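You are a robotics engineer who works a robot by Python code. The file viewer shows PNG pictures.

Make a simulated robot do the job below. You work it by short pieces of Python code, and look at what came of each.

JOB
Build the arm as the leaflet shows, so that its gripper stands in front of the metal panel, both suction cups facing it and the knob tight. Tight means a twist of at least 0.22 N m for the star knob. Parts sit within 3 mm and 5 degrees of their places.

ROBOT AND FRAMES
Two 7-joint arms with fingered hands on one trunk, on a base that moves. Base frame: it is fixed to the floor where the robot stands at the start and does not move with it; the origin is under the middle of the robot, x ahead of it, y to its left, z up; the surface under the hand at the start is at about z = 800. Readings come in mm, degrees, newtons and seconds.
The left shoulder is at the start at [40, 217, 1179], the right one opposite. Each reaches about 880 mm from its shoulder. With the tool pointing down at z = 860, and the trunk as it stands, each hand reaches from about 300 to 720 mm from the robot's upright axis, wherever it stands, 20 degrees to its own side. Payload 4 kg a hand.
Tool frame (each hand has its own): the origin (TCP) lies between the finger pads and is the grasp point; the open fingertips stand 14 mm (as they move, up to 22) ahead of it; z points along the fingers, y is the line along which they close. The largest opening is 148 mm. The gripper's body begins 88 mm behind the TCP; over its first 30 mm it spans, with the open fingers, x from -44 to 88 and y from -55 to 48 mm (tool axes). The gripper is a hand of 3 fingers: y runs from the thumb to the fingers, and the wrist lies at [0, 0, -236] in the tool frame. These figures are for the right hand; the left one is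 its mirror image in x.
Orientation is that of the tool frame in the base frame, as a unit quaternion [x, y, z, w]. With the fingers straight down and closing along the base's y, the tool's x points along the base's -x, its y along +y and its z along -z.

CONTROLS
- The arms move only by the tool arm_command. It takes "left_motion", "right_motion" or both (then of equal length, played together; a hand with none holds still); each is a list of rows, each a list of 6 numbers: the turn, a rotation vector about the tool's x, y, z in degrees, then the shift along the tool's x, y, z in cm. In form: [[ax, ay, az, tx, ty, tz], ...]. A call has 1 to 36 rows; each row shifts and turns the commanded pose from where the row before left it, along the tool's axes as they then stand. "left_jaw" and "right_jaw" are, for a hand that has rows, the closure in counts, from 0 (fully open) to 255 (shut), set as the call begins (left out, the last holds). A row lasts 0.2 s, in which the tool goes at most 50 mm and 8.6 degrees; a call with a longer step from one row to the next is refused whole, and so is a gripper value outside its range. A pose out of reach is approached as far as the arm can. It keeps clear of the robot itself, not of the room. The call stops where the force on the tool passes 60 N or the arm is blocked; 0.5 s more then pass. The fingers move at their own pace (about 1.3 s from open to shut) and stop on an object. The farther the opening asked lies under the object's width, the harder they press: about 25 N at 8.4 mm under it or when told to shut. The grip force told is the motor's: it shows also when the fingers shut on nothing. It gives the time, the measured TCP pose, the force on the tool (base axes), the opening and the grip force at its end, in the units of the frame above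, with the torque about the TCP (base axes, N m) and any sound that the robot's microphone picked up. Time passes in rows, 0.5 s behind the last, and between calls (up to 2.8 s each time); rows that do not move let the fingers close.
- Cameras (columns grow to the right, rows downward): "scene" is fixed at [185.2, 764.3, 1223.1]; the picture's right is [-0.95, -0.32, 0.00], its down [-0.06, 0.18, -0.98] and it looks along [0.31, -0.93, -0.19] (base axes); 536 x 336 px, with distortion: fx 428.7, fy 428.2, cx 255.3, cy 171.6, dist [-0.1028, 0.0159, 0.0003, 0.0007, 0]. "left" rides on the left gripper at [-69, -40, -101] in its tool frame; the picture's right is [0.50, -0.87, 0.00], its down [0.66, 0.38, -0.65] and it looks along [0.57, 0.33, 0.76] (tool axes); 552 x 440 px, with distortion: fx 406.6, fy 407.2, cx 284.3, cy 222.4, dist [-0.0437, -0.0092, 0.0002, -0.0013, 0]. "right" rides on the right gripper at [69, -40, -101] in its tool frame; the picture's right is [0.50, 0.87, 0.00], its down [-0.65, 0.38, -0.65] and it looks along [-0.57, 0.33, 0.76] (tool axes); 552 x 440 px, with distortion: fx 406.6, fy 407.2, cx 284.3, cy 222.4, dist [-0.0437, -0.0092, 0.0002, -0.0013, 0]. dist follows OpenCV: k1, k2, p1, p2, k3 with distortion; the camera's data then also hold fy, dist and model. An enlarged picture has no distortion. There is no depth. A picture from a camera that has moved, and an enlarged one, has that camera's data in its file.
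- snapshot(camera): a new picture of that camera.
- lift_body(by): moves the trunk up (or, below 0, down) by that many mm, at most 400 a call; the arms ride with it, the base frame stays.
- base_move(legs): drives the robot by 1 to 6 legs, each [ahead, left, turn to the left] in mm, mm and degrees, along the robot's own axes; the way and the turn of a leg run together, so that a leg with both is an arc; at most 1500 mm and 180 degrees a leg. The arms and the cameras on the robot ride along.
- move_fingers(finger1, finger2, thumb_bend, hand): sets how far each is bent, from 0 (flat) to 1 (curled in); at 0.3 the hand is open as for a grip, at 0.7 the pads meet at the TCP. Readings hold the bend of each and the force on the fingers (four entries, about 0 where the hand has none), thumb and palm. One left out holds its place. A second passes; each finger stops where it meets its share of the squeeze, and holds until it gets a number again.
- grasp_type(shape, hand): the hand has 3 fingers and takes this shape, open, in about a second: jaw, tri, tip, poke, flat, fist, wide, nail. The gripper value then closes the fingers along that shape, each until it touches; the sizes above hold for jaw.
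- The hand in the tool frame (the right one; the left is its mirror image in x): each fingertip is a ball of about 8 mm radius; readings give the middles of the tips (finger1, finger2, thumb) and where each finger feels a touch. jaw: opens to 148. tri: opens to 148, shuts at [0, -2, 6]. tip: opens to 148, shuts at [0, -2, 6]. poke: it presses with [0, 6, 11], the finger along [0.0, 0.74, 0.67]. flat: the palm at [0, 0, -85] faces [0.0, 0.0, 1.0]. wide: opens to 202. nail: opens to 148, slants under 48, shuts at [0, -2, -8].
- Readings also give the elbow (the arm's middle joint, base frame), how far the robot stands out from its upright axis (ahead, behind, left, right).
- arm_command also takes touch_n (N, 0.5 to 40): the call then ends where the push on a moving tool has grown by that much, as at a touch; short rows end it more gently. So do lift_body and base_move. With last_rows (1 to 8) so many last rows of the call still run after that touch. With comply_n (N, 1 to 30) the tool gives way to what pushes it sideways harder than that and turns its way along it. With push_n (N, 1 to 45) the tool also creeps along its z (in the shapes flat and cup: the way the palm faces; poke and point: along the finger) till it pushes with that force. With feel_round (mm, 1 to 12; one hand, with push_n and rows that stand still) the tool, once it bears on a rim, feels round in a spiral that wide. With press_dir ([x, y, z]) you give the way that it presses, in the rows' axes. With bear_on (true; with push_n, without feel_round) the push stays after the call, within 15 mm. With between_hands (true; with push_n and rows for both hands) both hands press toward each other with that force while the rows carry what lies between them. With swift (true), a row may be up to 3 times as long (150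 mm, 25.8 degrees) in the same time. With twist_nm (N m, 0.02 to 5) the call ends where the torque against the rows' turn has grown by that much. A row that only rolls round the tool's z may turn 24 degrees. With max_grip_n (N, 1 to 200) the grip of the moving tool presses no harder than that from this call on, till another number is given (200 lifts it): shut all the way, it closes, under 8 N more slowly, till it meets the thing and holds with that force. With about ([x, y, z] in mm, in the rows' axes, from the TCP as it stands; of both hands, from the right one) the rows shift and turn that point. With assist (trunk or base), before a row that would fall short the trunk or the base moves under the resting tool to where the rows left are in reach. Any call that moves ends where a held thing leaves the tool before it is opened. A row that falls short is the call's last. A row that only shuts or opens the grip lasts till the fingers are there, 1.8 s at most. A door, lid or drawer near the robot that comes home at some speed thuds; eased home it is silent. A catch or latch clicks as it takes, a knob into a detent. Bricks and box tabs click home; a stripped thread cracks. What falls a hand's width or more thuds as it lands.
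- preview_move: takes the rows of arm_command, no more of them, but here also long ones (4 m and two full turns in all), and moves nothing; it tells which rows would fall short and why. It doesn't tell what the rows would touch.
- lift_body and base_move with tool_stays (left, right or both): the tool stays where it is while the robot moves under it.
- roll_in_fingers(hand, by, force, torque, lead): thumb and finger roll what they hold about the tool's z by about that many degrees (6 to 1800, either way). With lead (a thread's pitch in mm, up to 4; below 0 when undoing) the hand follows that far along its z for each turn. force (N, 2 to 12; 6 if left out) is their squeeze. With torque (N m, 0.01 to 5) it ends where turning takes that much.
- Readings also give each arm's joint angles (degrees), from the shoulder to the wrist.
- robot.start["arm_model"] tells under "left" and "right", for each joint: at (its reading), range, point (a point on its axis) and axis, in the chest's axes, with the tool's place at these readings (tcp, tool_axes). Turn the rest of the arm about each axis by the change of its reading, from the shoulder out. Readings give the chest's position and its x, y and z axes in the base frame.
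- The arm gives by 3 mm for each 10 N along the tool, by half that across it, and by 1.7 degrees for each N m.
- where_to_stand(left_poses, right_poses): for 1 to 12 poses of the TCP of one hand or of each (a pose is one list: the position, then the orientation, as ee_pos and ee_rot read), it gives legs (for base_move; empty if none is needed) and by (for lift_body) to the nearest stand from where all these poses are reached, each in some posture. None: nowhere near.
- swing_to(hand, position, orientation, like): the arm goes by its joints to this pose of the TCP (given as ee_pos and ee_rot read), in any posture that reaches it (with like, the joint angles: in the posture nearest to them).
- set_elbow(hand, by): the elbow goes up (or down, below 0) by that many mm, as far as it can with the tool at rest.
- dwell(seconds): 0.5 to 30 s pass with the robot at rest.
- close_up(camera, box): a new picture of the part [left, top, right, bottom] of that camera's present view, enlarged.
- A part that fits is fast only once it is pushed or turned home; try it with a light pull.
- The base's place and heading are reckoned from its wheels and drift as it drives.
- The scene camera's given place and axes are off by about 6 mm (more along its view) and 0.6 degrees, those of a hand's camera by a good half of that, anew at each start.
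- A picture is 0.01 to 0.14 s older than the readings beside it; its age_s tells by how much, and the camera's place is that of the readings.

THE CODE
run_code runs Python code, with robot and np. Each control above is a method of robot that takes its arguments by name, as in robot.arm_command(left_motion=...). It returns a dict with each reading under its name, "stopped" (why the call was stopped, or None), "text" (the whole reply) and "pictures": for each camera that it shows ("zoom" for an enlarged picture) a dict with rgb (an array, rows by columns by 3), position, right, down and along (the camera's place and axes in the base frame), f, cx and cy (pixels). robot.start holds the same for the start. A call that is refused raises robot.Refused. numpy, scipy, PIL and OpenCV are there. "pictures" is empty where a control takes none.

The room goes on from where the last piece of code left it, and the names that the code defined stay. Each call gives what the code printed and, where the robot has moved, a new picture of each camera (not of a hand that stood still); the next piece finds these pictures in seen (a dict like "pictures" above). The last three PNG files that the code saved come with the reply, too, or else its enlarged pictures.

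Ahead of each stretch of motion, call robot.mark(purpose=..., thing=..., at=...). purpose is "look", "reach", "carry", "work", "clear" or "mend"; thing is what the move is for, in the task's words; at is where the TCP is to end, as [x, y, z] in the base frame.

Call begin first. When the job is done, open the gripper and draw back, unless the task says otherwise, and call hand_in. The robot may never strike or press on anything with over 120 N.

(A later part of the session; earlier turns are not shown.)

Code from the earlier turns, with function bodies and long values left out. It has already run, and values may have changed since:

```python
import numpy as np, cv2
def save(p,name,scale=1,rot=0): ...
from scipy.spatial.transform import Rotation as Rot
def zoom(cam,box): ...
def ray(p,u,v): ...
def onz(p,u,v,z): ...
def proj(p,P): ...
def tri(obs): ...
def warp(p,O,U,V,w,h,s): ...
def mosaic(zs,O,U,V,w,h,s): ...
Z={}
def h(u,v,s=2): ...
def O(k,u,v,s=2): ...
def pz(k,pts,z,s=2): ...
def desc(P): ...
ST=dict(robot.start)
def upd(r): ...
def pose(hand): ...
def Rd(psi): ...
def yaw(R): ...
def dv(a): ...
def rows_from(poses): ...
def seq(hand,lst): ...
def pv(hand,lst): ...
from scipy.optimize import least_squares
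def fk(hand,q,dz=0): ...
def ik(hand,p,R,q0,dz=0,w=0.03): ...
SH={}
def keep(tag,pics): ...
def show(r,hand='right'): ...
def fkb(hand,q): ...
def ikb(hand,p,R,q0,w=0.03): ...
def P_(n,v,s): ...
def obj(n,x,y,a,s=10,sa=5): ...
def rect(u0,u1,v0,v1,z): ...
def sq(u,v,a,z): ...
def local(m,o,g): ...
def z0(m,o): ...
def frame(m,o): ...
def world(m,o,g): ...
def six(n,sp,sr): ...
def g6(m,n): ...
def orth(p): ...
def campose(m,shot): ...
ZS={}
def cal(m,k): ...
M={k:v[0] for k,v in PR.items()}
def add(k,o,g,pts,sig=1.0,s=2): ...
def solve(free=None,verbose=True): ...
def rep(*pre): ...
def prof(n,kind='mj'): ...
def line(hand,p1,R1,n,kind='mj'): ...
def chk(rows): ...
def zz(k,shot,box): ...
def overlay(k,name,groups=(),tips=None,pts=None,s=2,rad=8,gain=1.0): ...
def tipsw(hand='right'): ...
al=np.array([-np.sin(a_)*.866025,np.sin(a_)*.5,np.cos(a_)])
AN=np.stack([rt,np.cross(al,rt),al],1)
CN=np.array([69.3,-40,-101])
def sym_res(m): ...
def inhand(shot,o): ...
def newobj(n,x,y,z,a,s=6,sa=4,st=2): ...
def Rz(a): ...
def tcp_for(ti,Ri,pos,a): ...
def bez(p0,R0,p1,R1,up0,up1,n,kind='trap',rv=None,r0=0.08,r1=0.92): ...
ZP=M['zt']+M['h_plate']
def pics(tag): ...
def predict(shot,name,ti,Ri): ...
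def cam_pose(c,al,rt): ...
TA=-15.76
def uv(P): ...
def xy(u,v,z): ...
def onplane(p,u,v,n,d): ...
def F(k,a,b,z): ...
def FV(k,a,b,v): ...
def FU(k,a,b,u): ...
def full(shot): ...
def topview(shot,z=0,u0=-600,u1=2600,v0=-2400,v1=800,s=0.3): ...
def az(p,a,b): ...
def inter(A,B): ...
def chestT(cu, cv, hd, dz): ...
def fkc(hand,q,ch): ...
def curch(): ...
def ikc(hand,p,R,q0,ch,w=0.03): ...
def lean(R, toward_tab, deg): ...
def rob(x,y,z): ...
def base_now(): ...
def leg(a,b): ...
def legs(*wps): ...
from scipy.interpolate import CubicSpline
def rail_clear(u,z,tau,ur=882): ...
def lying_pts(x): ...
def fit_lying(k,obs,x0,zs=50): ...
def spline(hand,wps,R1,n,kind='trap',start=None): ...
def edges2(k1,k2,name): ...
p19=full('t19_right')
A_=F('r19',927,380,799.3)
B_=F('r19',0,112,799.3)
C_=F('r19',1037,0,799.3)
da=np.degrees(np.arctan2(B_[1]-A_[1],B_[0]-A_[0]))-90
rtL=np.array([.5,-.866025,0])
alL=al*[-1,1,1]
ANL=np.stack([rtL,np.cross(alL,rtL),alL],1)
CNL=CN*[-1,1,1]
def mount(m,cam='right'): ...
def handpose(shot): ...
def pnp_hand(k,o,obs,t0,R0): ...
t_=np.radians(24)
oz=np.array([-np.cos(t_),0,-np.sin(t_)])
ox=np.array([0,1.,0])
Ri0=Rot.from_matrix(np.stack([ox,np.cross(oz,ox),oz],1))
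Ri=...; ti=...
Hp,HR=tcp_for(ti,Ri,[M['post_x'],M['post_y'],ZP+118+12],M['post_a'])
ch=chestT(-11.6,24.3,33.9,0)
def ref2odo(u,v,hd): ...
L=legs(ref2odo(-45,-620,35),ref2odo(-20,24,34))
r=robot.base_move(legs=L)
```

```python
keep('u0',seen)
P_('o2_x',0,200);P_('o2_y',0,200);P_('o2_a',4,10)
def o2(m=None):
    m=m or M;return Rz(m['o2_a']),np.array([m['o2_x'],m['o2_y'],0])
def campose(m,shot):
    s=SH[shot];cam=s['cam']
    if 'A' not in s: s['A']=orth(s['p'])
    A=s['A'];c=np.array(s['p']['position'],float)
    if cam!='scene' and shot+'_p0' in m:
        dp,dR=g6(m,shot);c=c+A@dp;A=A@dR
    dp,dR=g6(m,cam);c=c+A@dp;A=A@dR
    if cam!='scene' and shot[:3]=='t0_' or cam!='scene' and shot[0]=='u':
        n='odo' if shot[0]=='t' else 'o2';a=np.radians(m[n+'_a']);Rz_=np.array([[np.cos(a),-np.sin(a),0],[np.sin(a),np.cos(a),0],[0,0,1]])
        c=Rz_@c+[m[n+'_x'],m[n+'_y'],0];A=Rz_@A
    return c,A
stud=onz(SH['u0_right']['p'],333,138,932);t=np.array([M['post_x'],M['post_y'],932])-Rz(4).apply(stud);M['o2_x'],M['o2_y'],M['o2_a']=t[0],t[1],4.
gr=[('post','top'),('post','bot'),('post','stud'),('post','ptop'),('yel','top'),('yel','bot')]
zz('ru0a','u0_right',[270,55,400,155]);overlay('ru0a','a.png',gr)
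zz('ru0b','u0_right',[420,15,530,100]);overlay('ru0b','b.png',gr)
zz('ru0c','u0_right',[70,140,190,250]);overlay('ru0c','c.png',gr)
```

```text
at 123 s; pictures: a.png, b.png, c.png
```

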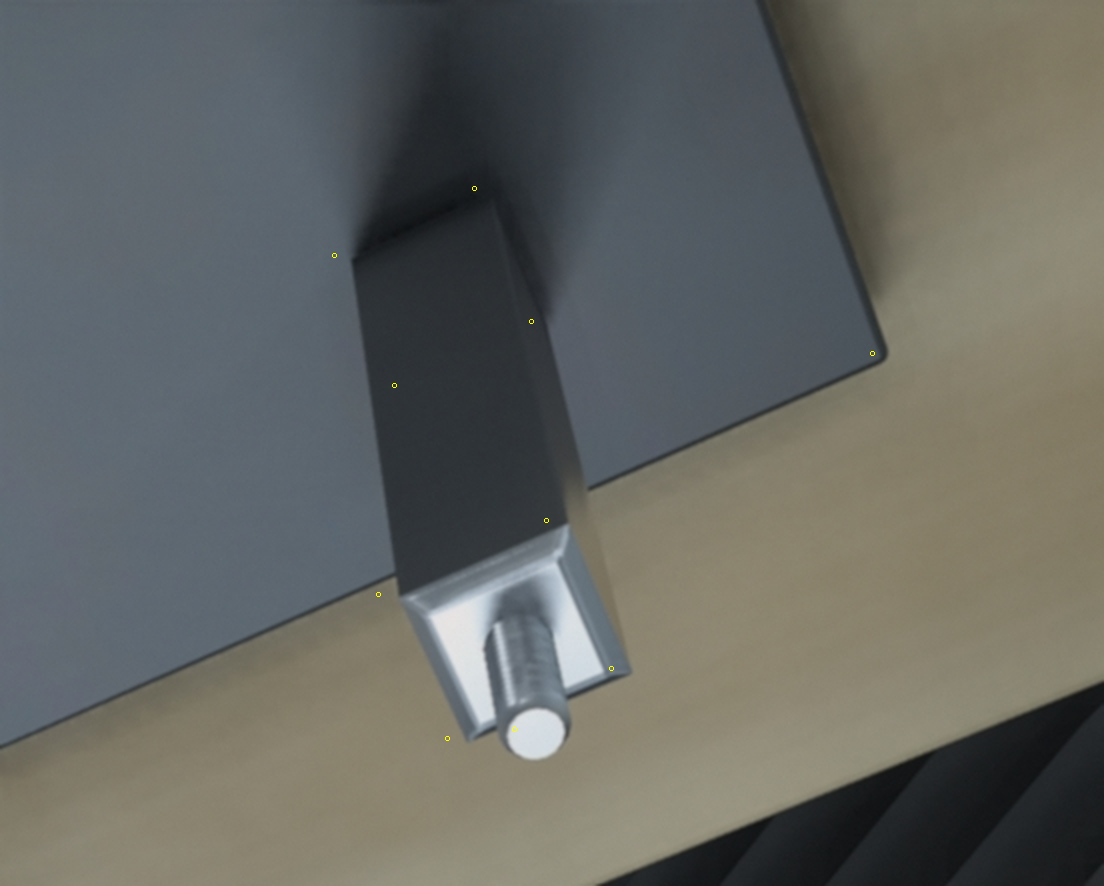

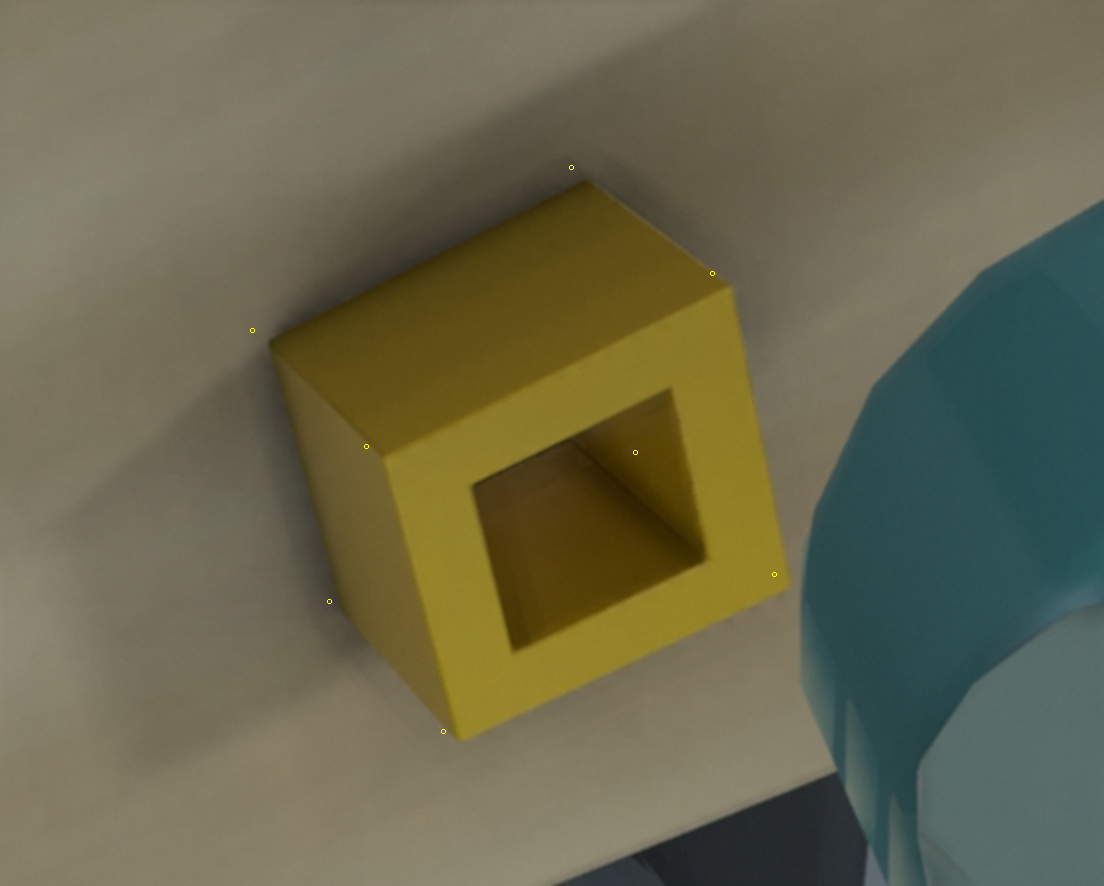

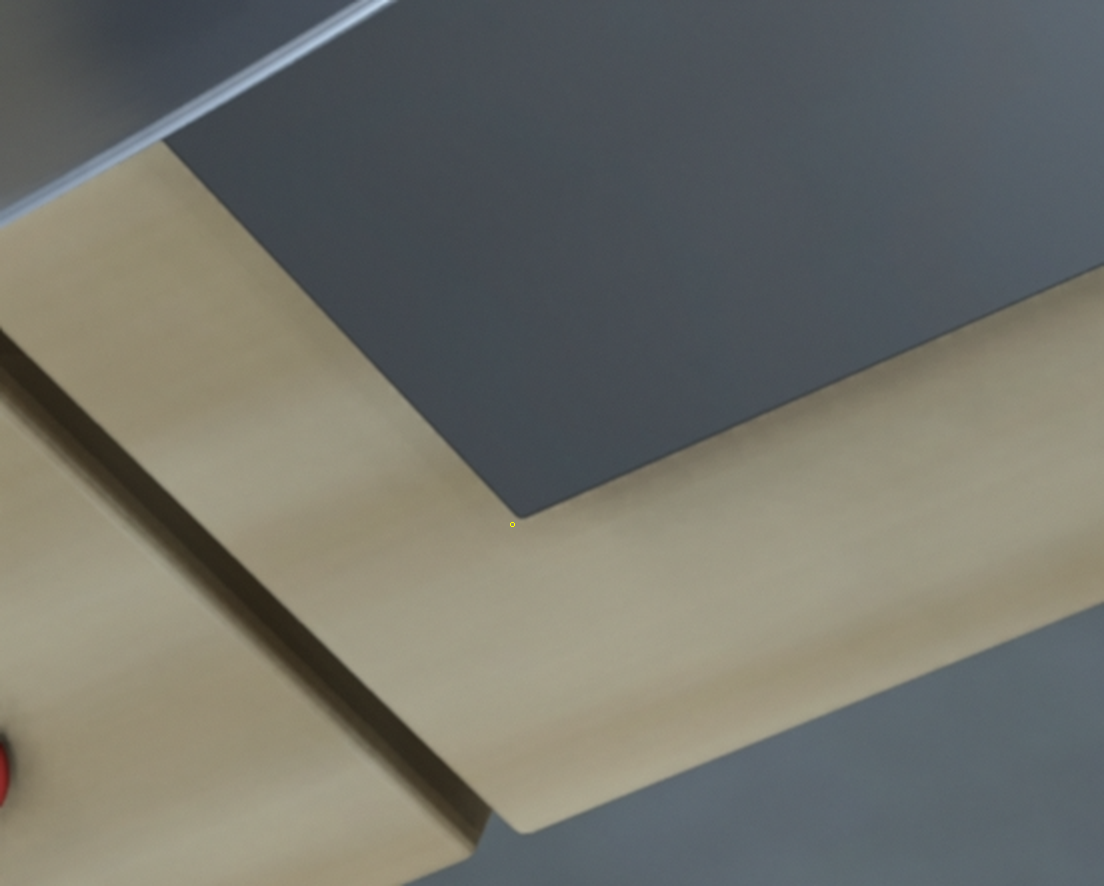

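```python
add('ru0a','post','top',[(398,598),(568,524),(632,672),(469,742)]);add('ru0a','post','bot',[(352,260),(493,195)],1.5);add('ru0a','post','stud',[(535,734)]);add('ru0a','post','ptop',[(889,359)],1.5)
add('ru0b','yel','top',[(385,458),(732,286),(791,588),(459,742)]);add('ru0b','yel','bot',[(269,342),(588,179)]);add('ru0c','post','ptop',[(521,520)])
solve();rep('o2','right','post','u0','zt')
def rawpose(hand): return np.array(ST[hand+'_ee_pos'],float),Rot.from_quat(ST[hand+'_ee_rot'])
def pose(hand):
    p,R=rawpose(hand);Ro,t=o2();return Ro.apply(p)+t,Ro*R
def toodo(p,R=None):
    Ro,t=o2();q=[float(x) for x in Ro.inv().apply(np.array(p,float)-t)]
    return q if R is None else (q,[float(x) for x in (Ro.inv()*R).as_quat()])
def curch():
    Ro,t=o2();return Ro.apply(ST['chest position'])+t,Ro.as_matrix()@np.array(ST['chest axes']).T
def elbow(hand):
    Ro,t=o2();return uv(Ro.apply(ST[hand+'_elbow'])+t)
X,Y,Hd=ST['robot x, y, heading'];Ro,t=o2();print('stand',uv(Ro.apply([X,Y,0])+t),Hd+M['o2_a']-TA)
ZP=M['zt']+M['h_plate']
ba=M['beam_a'];Bc=np.array([M['beam_x'],M['beam_y'],0])+95*dv(ba);print('beam grasp',Bc,uv(Bc))
Pb=Bc+[0,0,1000]
for psi in (ba+90,ba+30):
    qb,e,pts=ikc('right',Pb,Rd(psi),np.array([95,60,-95,60,-115,110,-60.]),curch());print(qb,e)
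    print(ikc('right',Bc+[0,0,820],Rd(psi),qb,curch())[:2])
qb,e,pts=ikc('right',Pb,Rd(ba+90),np.array([95,60,-95,60,-115,110,-60.]),curch())
qa=np.array(ST['right_joint angles']);print(qa)
for s in np.linspace(0,1,9):
    P,Mx,pts=fkc('right',qa+(qb-qa)*s,curch());print('tcp',uv(P),'z',uv(Mx[:,2]*100),'el',uv(pts[3]))
```

```text
rms px 0.65 n 262
  bad ('r2_cup', 'cupA', 'top', 1) [612.5 628.5] [3.  1.4]
  bad ('r2_cup', 'cupA', 'bot', 1) [555.5 422.5] [-2.9 -0.7]
zt=799.31(1.38) post_x=423.22(0.56) post_y=17.35(0.74) post_a=-15.76(0.08) right_p0=2.01(0.38) right_r0=-0.06(0.06) right_p1=0.59(1.12) right_r1=-0.11(0.07) right_p2=-3.86(1.27) right_r2=0.01(0.06) o2_x=-76.17(1.03) o2_y=-25.43(1.44) o2_a=4.27(0.12) u0_right_p0=0.00(0.50) u0_right_r0=0.00(0.07) u0_right_p1=0.07(0.46) u0_right_r1=0.01(0.07) u0_right_p2=-0.08(0.44) u0_right_r2=0.00(0.07)
stand [-16.2  10.3   0. ] 34.12931890303433
beam grasp [ 624.4 -408.3    0. ] [ 711.8 -223.4    0. ]
[ 106.2   67.5 -104.1   60.7 -123.2  115.1  -97.1] 0.00986994227633382
(array([  78.9,   65.4,  -97.9,   56.9, -108.8,   86.1,  -85.8]), np.float64(0.009127275205240896))
[ 102.4   67.8  -97.6   60.7 -127.4  117.9  -38.5] 0.006848306163450879
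(array([  75.1,   65.5,  -91. ,   56.9, -113.1,   88.7,  -26.6]), np.float64(0.009196196614331062))
[-53.3 146.8  70.3  87.3 -98.3 114.9  11.7]
tcp [ 506.2  130.1 1154.4] z [   0.4   -0.6 -100. ] el [ 450.3 -140.6 1358.3]
tcp [ 597.9  -15.1 1221.2] z [ 19.1  -3.2 -98.1] el [ 406.4 -239.2 1399.2]
tcp [ 631.7 -179.4 1246.9] z [ 25.5  -3.3 -96.6] el [ 358.7 -332.8 1392.6]
tcp [ 628.6 -313.6 1207.3] z [ 23.    2.5 -97.3] el [ 324.5 -405.1 1345.4]
tcp [ 619.5 -380.7 1119.8] z [ 15.4  12.8 -98. ] el [ 316.1 -444.4 1276.5]
tcp [ 623.  -375.7 1026.7] z [  5.2  22.1 -97.4] el [ 335.9 -447.  1210.6]
tcp [ 642.2 -323.5  965.7] z [ -4.1  24.5 -96.9] el [ 376.  -418.5 1171. ]
tcp [ 673.2 -262.   955.1] z [ -7.3  16.7 -98.3] el [ 420.5 -371.6 1171.7]
tcp [ 711.8 -223.4 1000. ] z [   0.   -0. -100.] el [ 451.3 -322.  1214.2]
at 123 s; pictures: none, as the robot has not moved
```

```python
def mark(purpose,thing,p): robot.mark(purpose=purpose,thing=thing,at=toodo(p))
mark('reach','orange beam',Bc+[0,0,822])
r=show(robot.move_fingers(finger1=0.55,finger2=0.55,thumb_bend=0.47,hand='right'))
Pb=xy(700,-245,1000);qb,e,pts=ikc('right',Pb,Rd(ba+90),np.array([100,65,-95,60,-120,112,-90.]),curch());print(qb,e)
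a,b=toodo(Pb,Rd(ba+90))
r=show(robot.swing_to(hand='right',position=a,orientation=b,like=[float(x) for x in qb]));print(uv(pose('right')[0]),elbow('right'))
```

```text
stopped None | t 124.6 | pos [ 527.7  -14.2 1151.7] yaw 198.49 zaxis [   -0.5    -4.4 -1000. ] F [-0.1, 0.4, -1.0] T [0.0, 0.03, -0.02]
  gap 88.6 grip 0.2 ff [0.1, 0.1, 0.1, 0.1, 0.1, 0.0] tips [[44.1, 25.3, 10.3], [-43.9, 24.9, 10.6], [-0.3, -67.7, 7.3]] q [-53.3, 146.8, 70.3, 87.3, -98.3, 114.8, 11.7]
   left_mean force : [-0.04, 0.01, -1.61]
   left_touch : [[-19.7, 3.2, 5.4], [19.0, 4.3, 6.2], [-0.5, -33.0, 8.0]]
   right_mean force : [0.0, -0.03, 0.13]
[ 104.9   71.3 -100.3   64.1 -126.9  117.7  -98.7] 0.003929713838504287
stopped None | t 131.4 | pos [ 607.5 -425.5 1000. ] yaw 250.14 zaxis [    2.5     3.7 -1000. ] F [-0.9, -0.3, -0.1] T [-0.02, -0.01, -0.04]
  gap 60.2 grip 0.1 ff [0.1, 0.0, 0.0, 0.1, 0.1, 0.0] tips [[31.6, 18.0, 6.0], [-31.9, 18.2, 5.7], [0.0, -50.4, 6.0]] q [105.0, 72.3, -99.3, 66.1, -127.8, 118.5, -98.1]
   left_touch : [[-19.8, 3.2, 5.9], [19.7, 4.3, 6.5], [0.0, -33.1, 8.4]]
[ 700.3 -244.5 1000. ] [ 438.7 -347.9 1203.1]
at 131 s; pictures: scene, right
```

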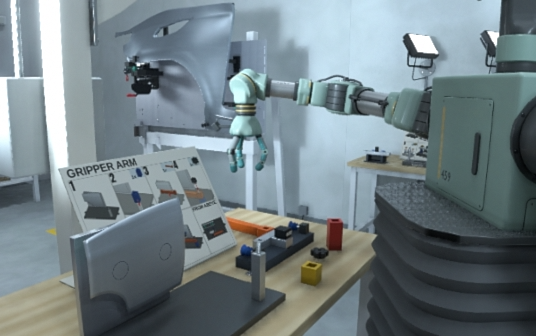

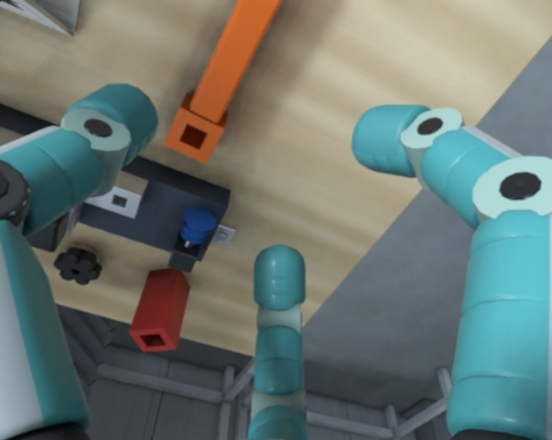

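```python
keep('u1',seen)
Hp,HR=tcp_for(ti,Ri,[M['post_x'],M['post_y'],ZP+118+12],M['post_a'])
qa=np.array(ST['left_joint angles'])
qe,e,pts=ikc('left',Hp,HR,np.array([58,8,-55,74,140,-100,52.]),curch());print(qe,e)
qm=np.array([30,25,-25,105,70,-70,50.])
f=CubicSpline([0,.5,1],[qa,qm,qe],bc_type='natural')
for s in np.linspace(0,1,13):
    P,Mx,pts=fkc('left',f(s),curch());print(f(s),'tcp',uv(P),'z',uv(Mx[:,2]*100),'wr',uv(pts[5]),'el',uv(pts[3]))
```

```text
[  62.1    5.4  -55.3   69.5  146.7 -103.2   54.3] 0.0029119898447284563
[-21.7   8.5  19.4  59.7  10.2 -63.7  53.6] tcp [-266.8  378.7  392.9] z [-40.1   5.5 -91.5] wr [-172.3  365.9  608.5] el [-233.2  205.6  829. ]
[-12.3  12.7  11.4  70.5  19.5 -63.7  52.7] tcp [-74.1 498.8 435.5] z [ -6.9  23.7 -96.9] wr [-57.8 443.  664. ] el [-196.3  257.7  820.7]
[ -3.   16.7   3.6  80.8  28.9 -63.8  51.8] tcp [102.2 565.6 530.6] z [ 27.   33.2 -90.4] wr [ 38.7 487.4 743.7] el [-159.5  307.4  823.5]
[  6.   20.1  -4.1  89.9  38.5 -64.3  51.1] tcp [241.7 576.7 648.1] z [ 55.5  31.6 -77. ] wr [111.  502.3 829.6] el [-124.5  352.   835.4]
[ 14.6  22.8 -11.5  97.4  48.5 -65.4  50.5] tcp [337.6 544.2 759. ] z [ 75.1  20.3 -62.8] wr [160.6 496.5 907.3] el [-91.8 389.5 853.6]
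[ 22.6  24.5 -18.5 102.6  59.  -67.2  50.1] tcp [394.8 486.9 844.7] z [ 84.9   2.9 -52.7] wr [194.6 480.1 969.1] el [-61.1 418.7 874.9]
[ 30.  25. -25. 105.  70. -70.  50.] tcp [424.2 421.6 898.9] z [ 85.9 -16.8 -48.4] wr [ 221.8  461.2 1013.1] el [-31.1 438.8 896.6]
[ 36.6  24.  -30.9 104.2  81.7 -73.8  50.2] tcp [437.  358.9 925.6] z [ 79.5 -35.9 -48.9] wr [ 249.8  443.7 1040.9] el [ -0.5 449.7 916.9]
[ 42.5  21.8 -36.4 100.6  94.  -78.6  50.7] tcp [440.4 302.4 936.3] z [ 67.3 -53.2 -51.4] wr [ 281.8  427.7 1057.5] el [ 31.5 452.7 936. ]
[ 47.9  18.6 -41.5  94.8 106.8 -84.1  51.4] tcp [437.7 252.4 941.5] z [ 51.  -67.7 -53.1] wr [ 317.7  412.  1066.8] el [ 64.4 449.  954.8]
[ 52.9  14.6 -46.2  87.3 119.9 -90.1  52.3] tcp [431.3 209.1 948.3] z [ 32.2 -78.9 -52.3] wr [ 355.6  395.1 1071.6] el [ 97.4 439.5 974.4]
[ 57.6  10.1 -50.8  78.7 133.2 -96.6  53.3] tcp [423.7 172.6 960.6] z [ 13.1 -86.6 -48.2] wr [ 393.   376.8 1074.3] el [129.4 425.2 995.5]
[  62.1    5.4  -55.3   69.5  146.7 -103.2   54.3] tcp [417.3 143.  979.8] z [ -4.3 -90.9 -41.4] wr [ 427.5  357.4 1077.3] el [ 159.   407.3 1018.6]
at 131 s; pictures: none, as the robot has not moved
```

```python
p0,R0=pose('left')
W=np.array([p0,xy(-110,490,490),xy(70,540,730),xy(215,480,930),xy(350,310,1015),xy(408,175,1003),Hp])
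s=np.r_[0,np.cumsum(np.linalg.norm(np.diff(W,axis=0),axis=1))];Ltot=s[-1];s/=Ltot
fp=CubicSpline(s,W,bc_type='natural')
ks=np.linspace(0,1,7);Rk=[R0]+[Rot.from_matrix(fkc('left',f(x),curch())[1]) for x in (0.13,0.27,0.42,0.6,0.8)]+[HR]
from scipy.spatial.transform import RotationSpline
fr=RotationSpline(ks,Rot.concatenate(Rk))
path=[(p0,R0)]+[(fp(x),fr(x)) for x in prof(36,'trap')]
rows=chk(rows_from(path));q_=qa.copy()
for i,(p,R) in enumerate(path):
    q_,e,pts=ikc('left',p,R,q_,curch())
    if i%3==0: print(q_,round(e,1),'tcp',uv(p),'wr',uv(pts[5]),'el',uv(pts[3]))
print(robot.preview_move(left_motion=rows)['text'])
```

```text
rows 36 max turn 7.2 max step 45.0
[-21.4   8.4  19.3  59.3   9.7 -63.8  53.9] 0.0 tcp [-265.7  378.   392. ] wr [-170.   365.2  607.1] el [-231.2  205.9  828.3]
[-22.9   8.5  19.2  64.6  12.3 -63.8  52.1] 0.0 tcp [-247.5  392.   401.3] wr [-166.   371.   621.5] el [-238.9  201.4  831.2]
[-25.9  10.1  18.3  76.1  19.5 -60.8  47.4] 0.0 tcp [-193.7  433.1  430.6] wr [-156.8  388.   659. ] el [-258.3  200.2  839.2]
[-29.   16.   15.6  87.9  31.7 -51.4  40.1] 0.0 tcp [-110.6  489.6  489.5] wr [-149.7  415.7  709.8] el [-289.   221.3  854.4]
[-32.4  27.4  11.2  98.3  48.3 -39.9  31.6] 0.0 tcp [-30.6 527.  578.7] wr [-146.5  449.2  768.6] el [-328.5  272.9  886.2]
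[-33.9  42.9   7.1 107.4  66.8 -29.7  22.5] 0.0 tcp [ 42.4 540.4 686.1] wr [-129.9  487.8  838.2] el [-352.6  351.2  937.1]
[-29.1  58.    5.  114.6  90.4 -28.6  12. ] 0.0 tcp [113.4 533.3 798.2] wr [-87.2 528.4 921.8] el [-339.9  432.1  991.9]
[ -5.6  66.   -5.6 117.1 109.8 -43.7  14.8] 0.0 tcp [186.3 501.1 898.6] wr [ -12.   558.2 1012.6] el [-284.2  495.9 1020.2]
[ 32.3  57.4 -27.2 113.5 121.4 -69.8  34.1] 0.0 tcp [262.8 433.9 970.3] wr [  99.8  554.4 1090.6] el [-167.8  536.3 1012.3]
[ 55.9  39.9 -44.4 102.7 132.5 -85.9  50. ] 0.0 tcp [ 336.3  333.8 1010.1] wr [ 234.4  505.5 1135.4] el [ -21.3  536.5 1027.2]
[ 64.5  21.5 -54.2  87.8 141.3 -92.5  55.3] 0.0 tcp [ 390.3  224.3 1019.3] wr [ 350.1  425.7 1135. ] el [  94.3  485.9 1040.2]
[ 64.5  10.4 -58.2  75.  146.6 -97.3  53.1] 0.0 tcp [412.  161.8 994.4] wr [ 409.6  373.8 1097.3] el [ 144.8  435.  1032.5]
[ 64.    6.6 -59.3  69.5 148.7 -99.7  51.4] 0.0 tcp [417.3 143.  979.8] wr [ 427.5  357.4 1077.3] el [ 158.6  414.9 1028. ]
every row is in reach
left fingertips at the last pose, as now bent (base frame): [[522.0, -2.0, 997.0], [528.0, 12.0, 963.0], [480.0, 20.0, 979.0]]
at 131 s; pictures: scene
```

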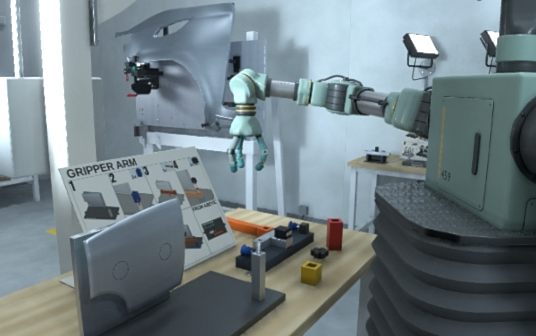

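```python
mark('carry','blue spacer',Hp-[0,0,120])
r=show(robot.arm_command(left_motion=rows),'left');print(uv(pose('left')[0]),uv(Hp),elbow('left'))
```

```text
stopped None | t 139.0 | pos [441.5  26.1 982.2] yaw 342.55 zaxis [-285.7 -864.8 -412.8] F [-0.5, -0.6, -2.1] T [0.02, 0.01, 0.0]
  gap 36.3 grip 5.6 ff [2.8, 2.6, 0.0, 0.1, 5.6, 0.0] tips [[-20.1, 9.4, 6.2], [19.0, 9.6, 5.8], [0.2, -38.6, 8.3]] q [65.4, 8.6, -61.9, 72.3, 149.7, -96.5, 50.5]
   left_touch : [[-20.0, 3.0, 5.8], [18.5, 3.6, 5.9], [-0.6, -32.7, 7.6]]
   left joints allow a turn about the tool's z of : [270.0, -130.0]
[417.9 145.  982.2] [417.3 143.  979.8] [ 157.3  426.6 1033.8]
at 139 s; pictures: scene, left
```

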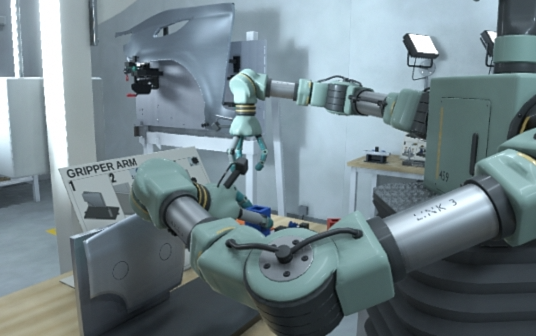

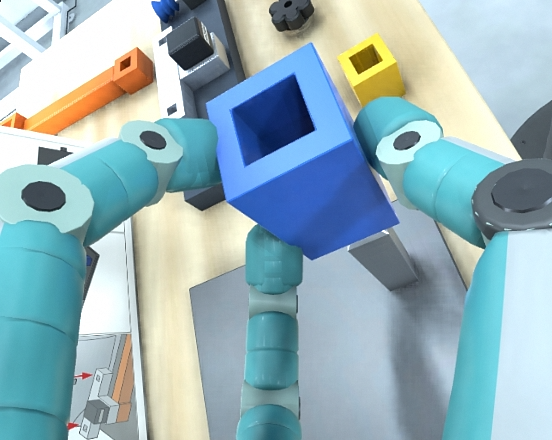

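```python
keep('u2',seen)
def setobj(name,shot,ti,Ri):
    p,R=handpose(shot);c=p+R.apply(ti);Ro_=R*Ri;a=Ro_.as_euler('ZYX',degrees=True)
    newobj(name,c[0],c[1],c[2],a[0],st=5);M[name+'_ry']=a[1];M[name+'_rx']=a[2]
setobj('blue.6','u2_left',ti,Ri)
gr=[('blue.6','top'),('blue.6','bot'),('blue.6','hole'),('post','top'),('post','bot'),('post','ptop'),('yel','top'),('yel','bot'),('knob','c'),('beam','stop'),('cross','holeL'),('cross','holeR'),('cross','top'),('tray','bot')]
zz('lu2a','u2_left',[185,25,445,275]);overlay('lu2a','a.png',gr)
zz('lu2b','u2_left',[300,195,450,310]);overlay('lu2b','b.png',gr)
zz('lu2c','u2_left',[90,0,330,190]);overlay('lu2c','c.png',gr)
```

```text
at 139 s; pictures: a.png, b.png, c.png
```

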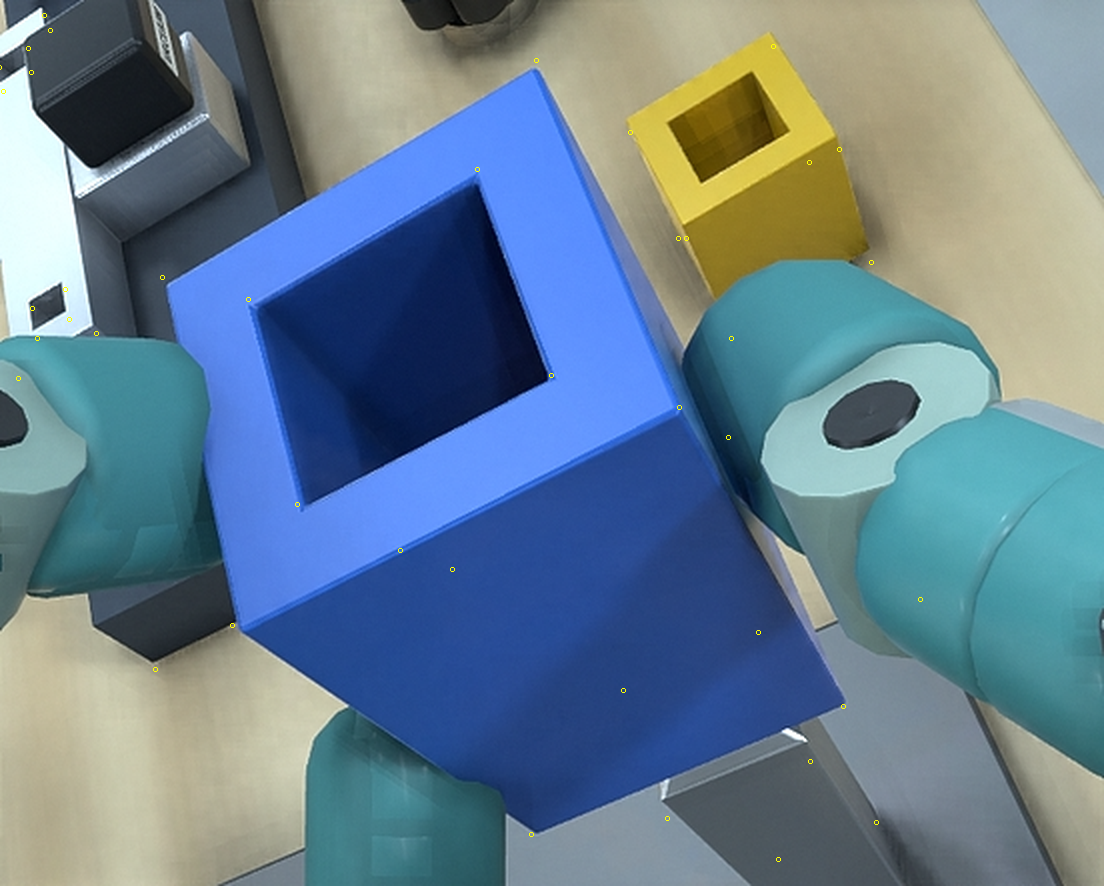

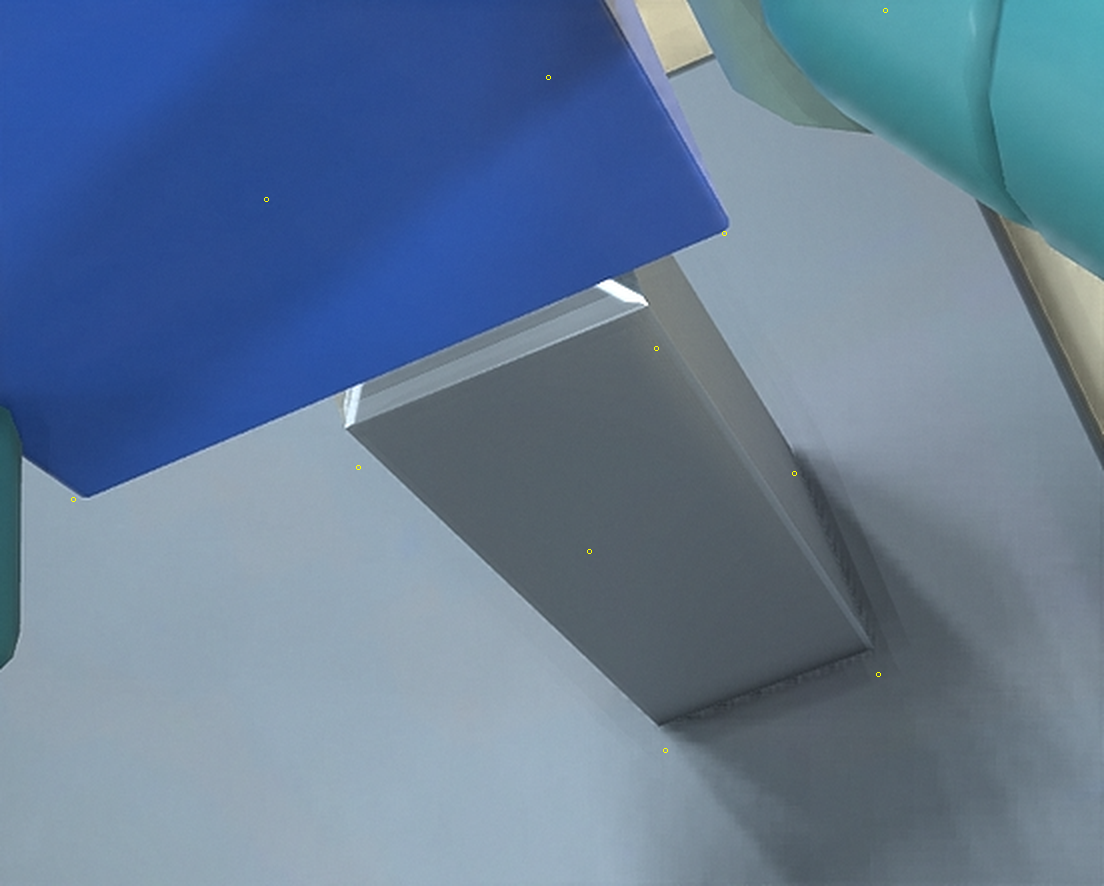

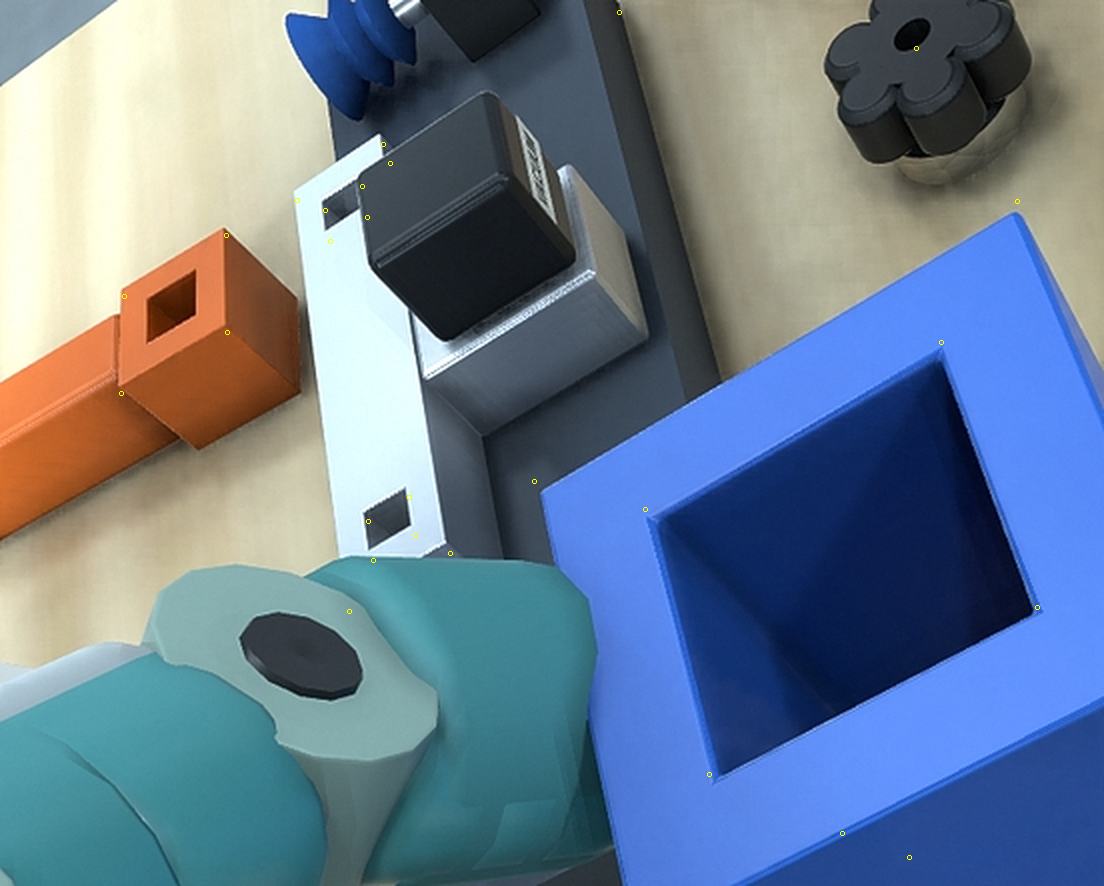

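```python
zz('su2','u2_scene',[220,185,300,240]);overlay('su2','a.png',gr[:3])
zz('lu2d','u2_left',[150,180,280,310]);overlay('lu2d','b.png',gr)
```

```text
at 139 s; pictures: a.png, b.png
```

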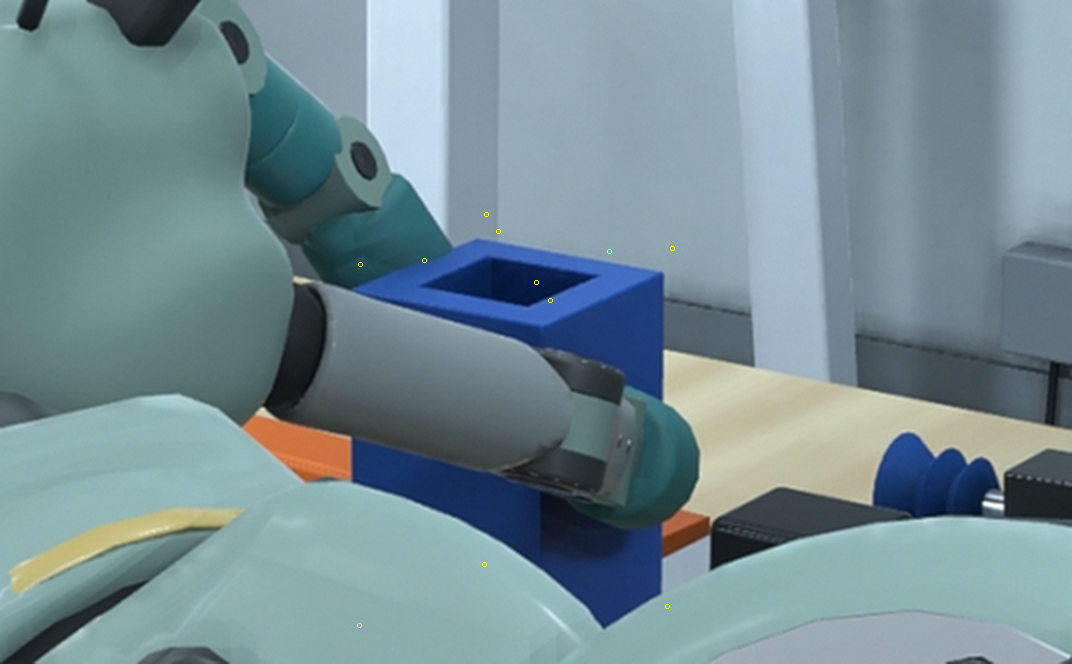

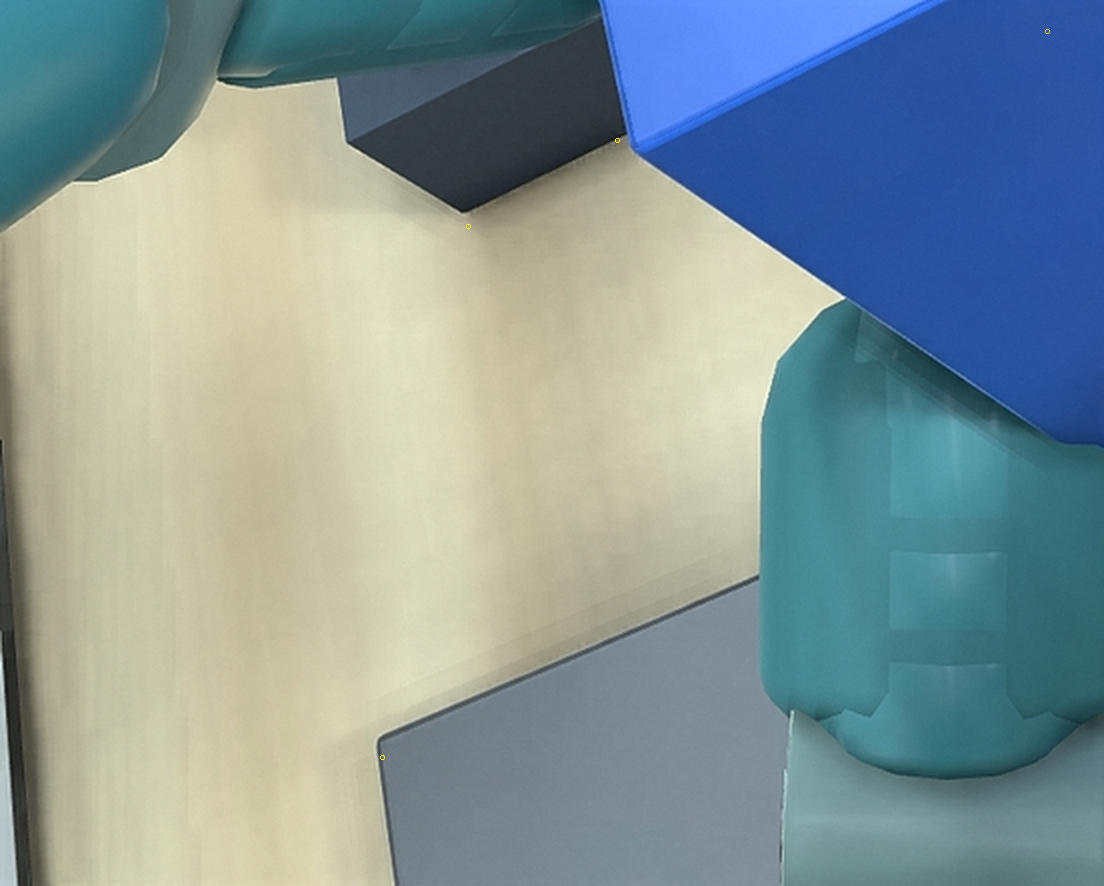

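```python
six('u2_left',1.5,.15)
add('lu2a','blue.6','top',[(241,631),(680,411),(537,67),(166,287)]);add('lu2a','blue.6','bot',[(536,833),(846,703)]);add('lu2a','blue.6','hole',[(302,511),(554,380),(478,176),(251,306)])
add('lu2a','yel','top',[(627,119),(771,33),(837,133),(684,224)]);add('lu2a','yel','bot',[(869,250)])
add('lu2b','post','top',[(345,428),(649,304)]);add('lu2b','post','bot',[(660,725),(874,650)])
add('lu2c','knob','c',[(912,34)]);add('lu2c','beam','stop',[(224,228),(225,323),(118,385),(121,290)]);add('lu2c','cross','top',[(381,134),(294,191),(445,542)])
add('lu2d','post','ptop',[(377,738)]);add('lu2d','tray','bot',[(465,213)]);add('lu2d','tray','top',[(346,142)])
add('su2','blue.6','top',[(478,238),(664,273),(541,326),(352,288)])
solve();rep('o2','left','right','post','u2','zt','blue.6')
def rel(o,to):
    t,R=frame(M,o);t2,R2=frame(M,to);d=R2.T@(t-t2);e=Rot.from_matrix(R2.T@R).as_rotvec(degrees=True);print(o,'in',to,d.round(2),'rot',e.round(2).tolist());return d
rel('blue.6','post');print(uv(handpose('u2_left')[0]),uv(pose('left')[0]))
```

```text
rms px 0.64 n 296
  bad ('r2_cup', 'cupA', 'top', 1) [612.5 628.5] [3.  1.4]
  bad ('r2_cup', 'cupA', 'bot', 1) [555.5 422.5] [-2.9 -0.8]
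zt=800.36(1.05) post_x=423.17(0.52) post_y=17.07(0.69) post_a=-15.79(0.07) right_p0=2.05(0.37) right_r0=-0.06(0.06) right_p1=1.14(0.97) right_r1=-0.10(0.06) right_p2=-4.73(0.97) right_r2=0.01(0.06) left_p0=3.61(0.79) left_r0=-0.07(0.07) left_p1=-0.59(0.83) left_r1=0.19(0.07) left_p2=1.47(1.15) left_r2=-0.03(0.08) o2_x=-76.24(0.95) o2_y=-25.00(1.23) o2_a=4.22(0.10) blue.6_x=424.42(0.54) blue.6_y=19.70(0.72) blue.6_z=944.31(1.07) blue.6_a=-15.32(0.18) blue.6_rx=-0.40(0.17) blue.6_ry=0.15(0.16) u2_left_p0=0.45(1.05) u2_left_r0=0.03(0.09) u2_left_p1=0.89(1.13) u2_left_r1=-0.08(0.09) u2_left_p2=0.90(0.75) u2_left_r2=0.04(0.10)
blue.6 in post [  0.5   2.9 128.4] rot [-0.4, 0.15, 0.48]
[417.7 144.9 980.4] [417.8 145.  982.2]
at 139 s; pictures: none, as the robot has not moved
```

```python
def move_obj(shot,o,to,off,hand=None):
    # hand pose that puts object o at offset off in frame 'to' (upright, same yaw)
    p,R=handpose(shot);t,Ro_=frame(M,o);t2,R2=frame(M,to);D=Rot.from_matrix(R2@Ro_.T)
    return t2+R2@np.array(off,float)+D.apply(p-t),D*R
st=handpose('u2_left')
A1,R1=move_obj('u2_left','blue.6','post',[0,0,112]);A2,_=move_obj('u2_left','blue.6','post',[0,0,84])
path=spline('left',[A1,A1-[0,0,10],A2],R1,10,start=st)
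path=[(p,R1 if i>=4 else Rot.from_rotvec((R1*st[1].inv()).as_rotvec()*i/4)*st[1]) for i,(p,_) in enumerate(path)]
rows=chk(rows_from(path))
r=show(robot.arm_command(left_motion=rows,touch_n=3),'left');print(uv(pose('left')[0]),uv(A2),elbow('left'))
```

```text
rows 10 max turn 0.2 max step 5.7
stopped None | t 142.2 | pos [438.9  23.3 937.1] yaw 342.00 zaxis [-290.8 -859.3 -420.7] F [2.8, 0.5, -1.9] T [0.04, -0.11, -0.03]
  gap 35.8 grip 6.2 ff [3.2, 4.0, 0.0, 0.1, 4.9, 0.1] tips [[-20.1, 9.4, 6.2], [18.5, 9.9, 6.7], [0.2, -38.6, 8.3]] q [61.5, 7.7, -62.5, 69.9, 146.9, -96.5, 45.8]
   left_touch : [[-19.5, 2.6, 6.1], [19.3, 4.0, 6.2], [0.4, -31.6, 8.0]]
   left joints allow a turn about the tool's z of : [260.0, -140.0]
[416.1 141.7 937.1] [417.2 141.6 936.1] [ 151.5  417.8 1012.1]
at 142 s; pictures: scene, left
```

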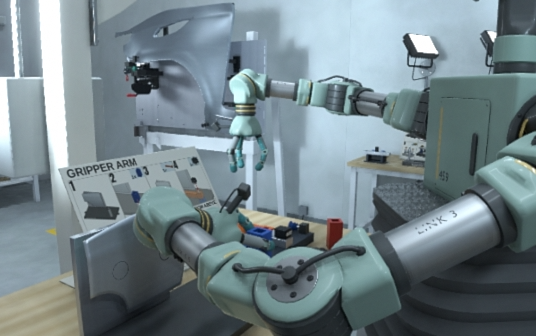

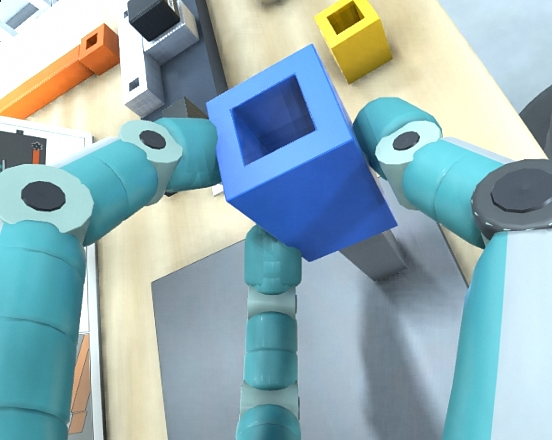

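```python
p0,R0=pose('left')
path=spline('left',[p0+xy(1.0,0,-8),p0+xy(1.2,0,-76)],R0,12)
rows=chk(rows_from(path))
r=show(robot.arm_command(left_motion=rows,touch_n=6),'left');print(uv(pose('left')[0]),elbow('left'))
```

```text
rows 12 max turn 0.0 max step 8.1
stopped None | t 146.1 | pos [439.2  23.5 862.5] yaw 342.15 zaxis [-290.  -860.7 -418.4] F [2.5, 1.2, 0.3] T [-0.01, 0.01, 0.03]
  gap 36.0 grip 6.0 ff [3.7, 3.6, 0.0, 0.1, 4.9, 0.0] tips [[-20.4, 10.1, 6.3], [18.5, 9.9, 6.7], [0.2, -38.6, 8.3]] q [55.8, 5.1, -62.6, 60.7, 143.9, -98.1, 36.5]
   left_touch : [[-20.5, 4.4, 5.8], [19.0, 3.8, 5.6], [0.6, -32.6, 7.5]]
   left joints allow a turn about the tool's z of : [240.0, -150.0]
[416.3 141.9 862.5] [144.5 394.1 978.1]
at 146 s; pictures: scene, left
```

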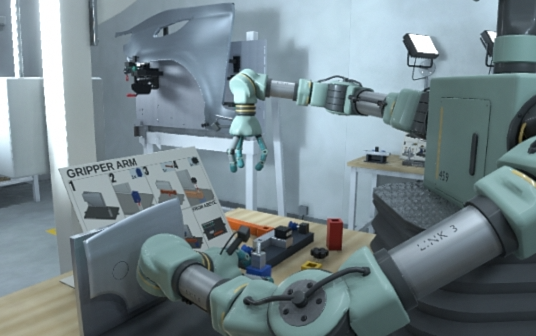

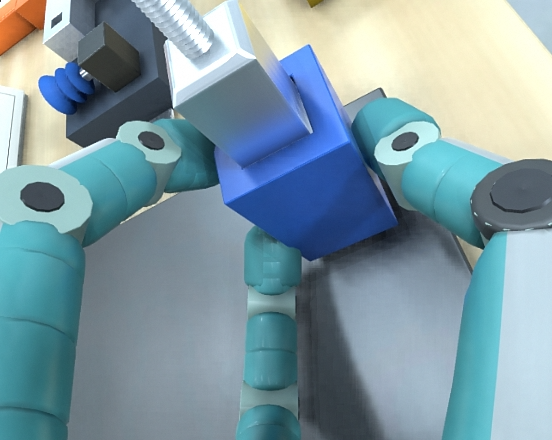

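```python
p0,R0=pose('left')
rows=chk(rows_from(line('left',p0+xy(0.6,0.3,-12),R0,5,'lin')))
r=show(robot.arm_command(left_motion=rows,touch_n=3),'left');print(uv(pose('left')[0]),elbow('left'))
```

```text
rows 5 max turn 0.0 max step 2.4
stopped stopped in row 5 (left hand): the force on the tool changed by as much as was asked; the commanded pose now lies on the row's line, as far along as the tool got | t 147.7 | pos [438.2  24.1 853.3] yaw 341.97 zaxis [-292.6 -859.3 -419.5] F [2.4, 0.0, -0.2] T [-0.04, -0.02, 0.01]
  gap 36.8 grip 6.7 ff [3.6, 3.4, 0.0, 0.0, 5.0, 0.1] tips [[-20.3, 9.3, 6.0], [18.5, 9.9, 6.7], [0.2, -38.6, 8.3]] q [55.3, 4.6, -62.5, 59.3, 143.6, -98.4, 35.4]
   left_touch : [[-20.5, 4.3, 6.2], [18.1, 4.1, 5.8], [-0.6, -31.8, 7.5]]
   left joints allow a turn about the tool's z of : [230.0, -150.0]
   stopped in row 5 (left hand) : the force on the tool changed by as much as was asked; the commanded pose now lies on the row's line, as far along as the tool got
[415.2 142.2 853.3] [143.1 389.6 975.3]
at 148 s; pictures: scene, left
```

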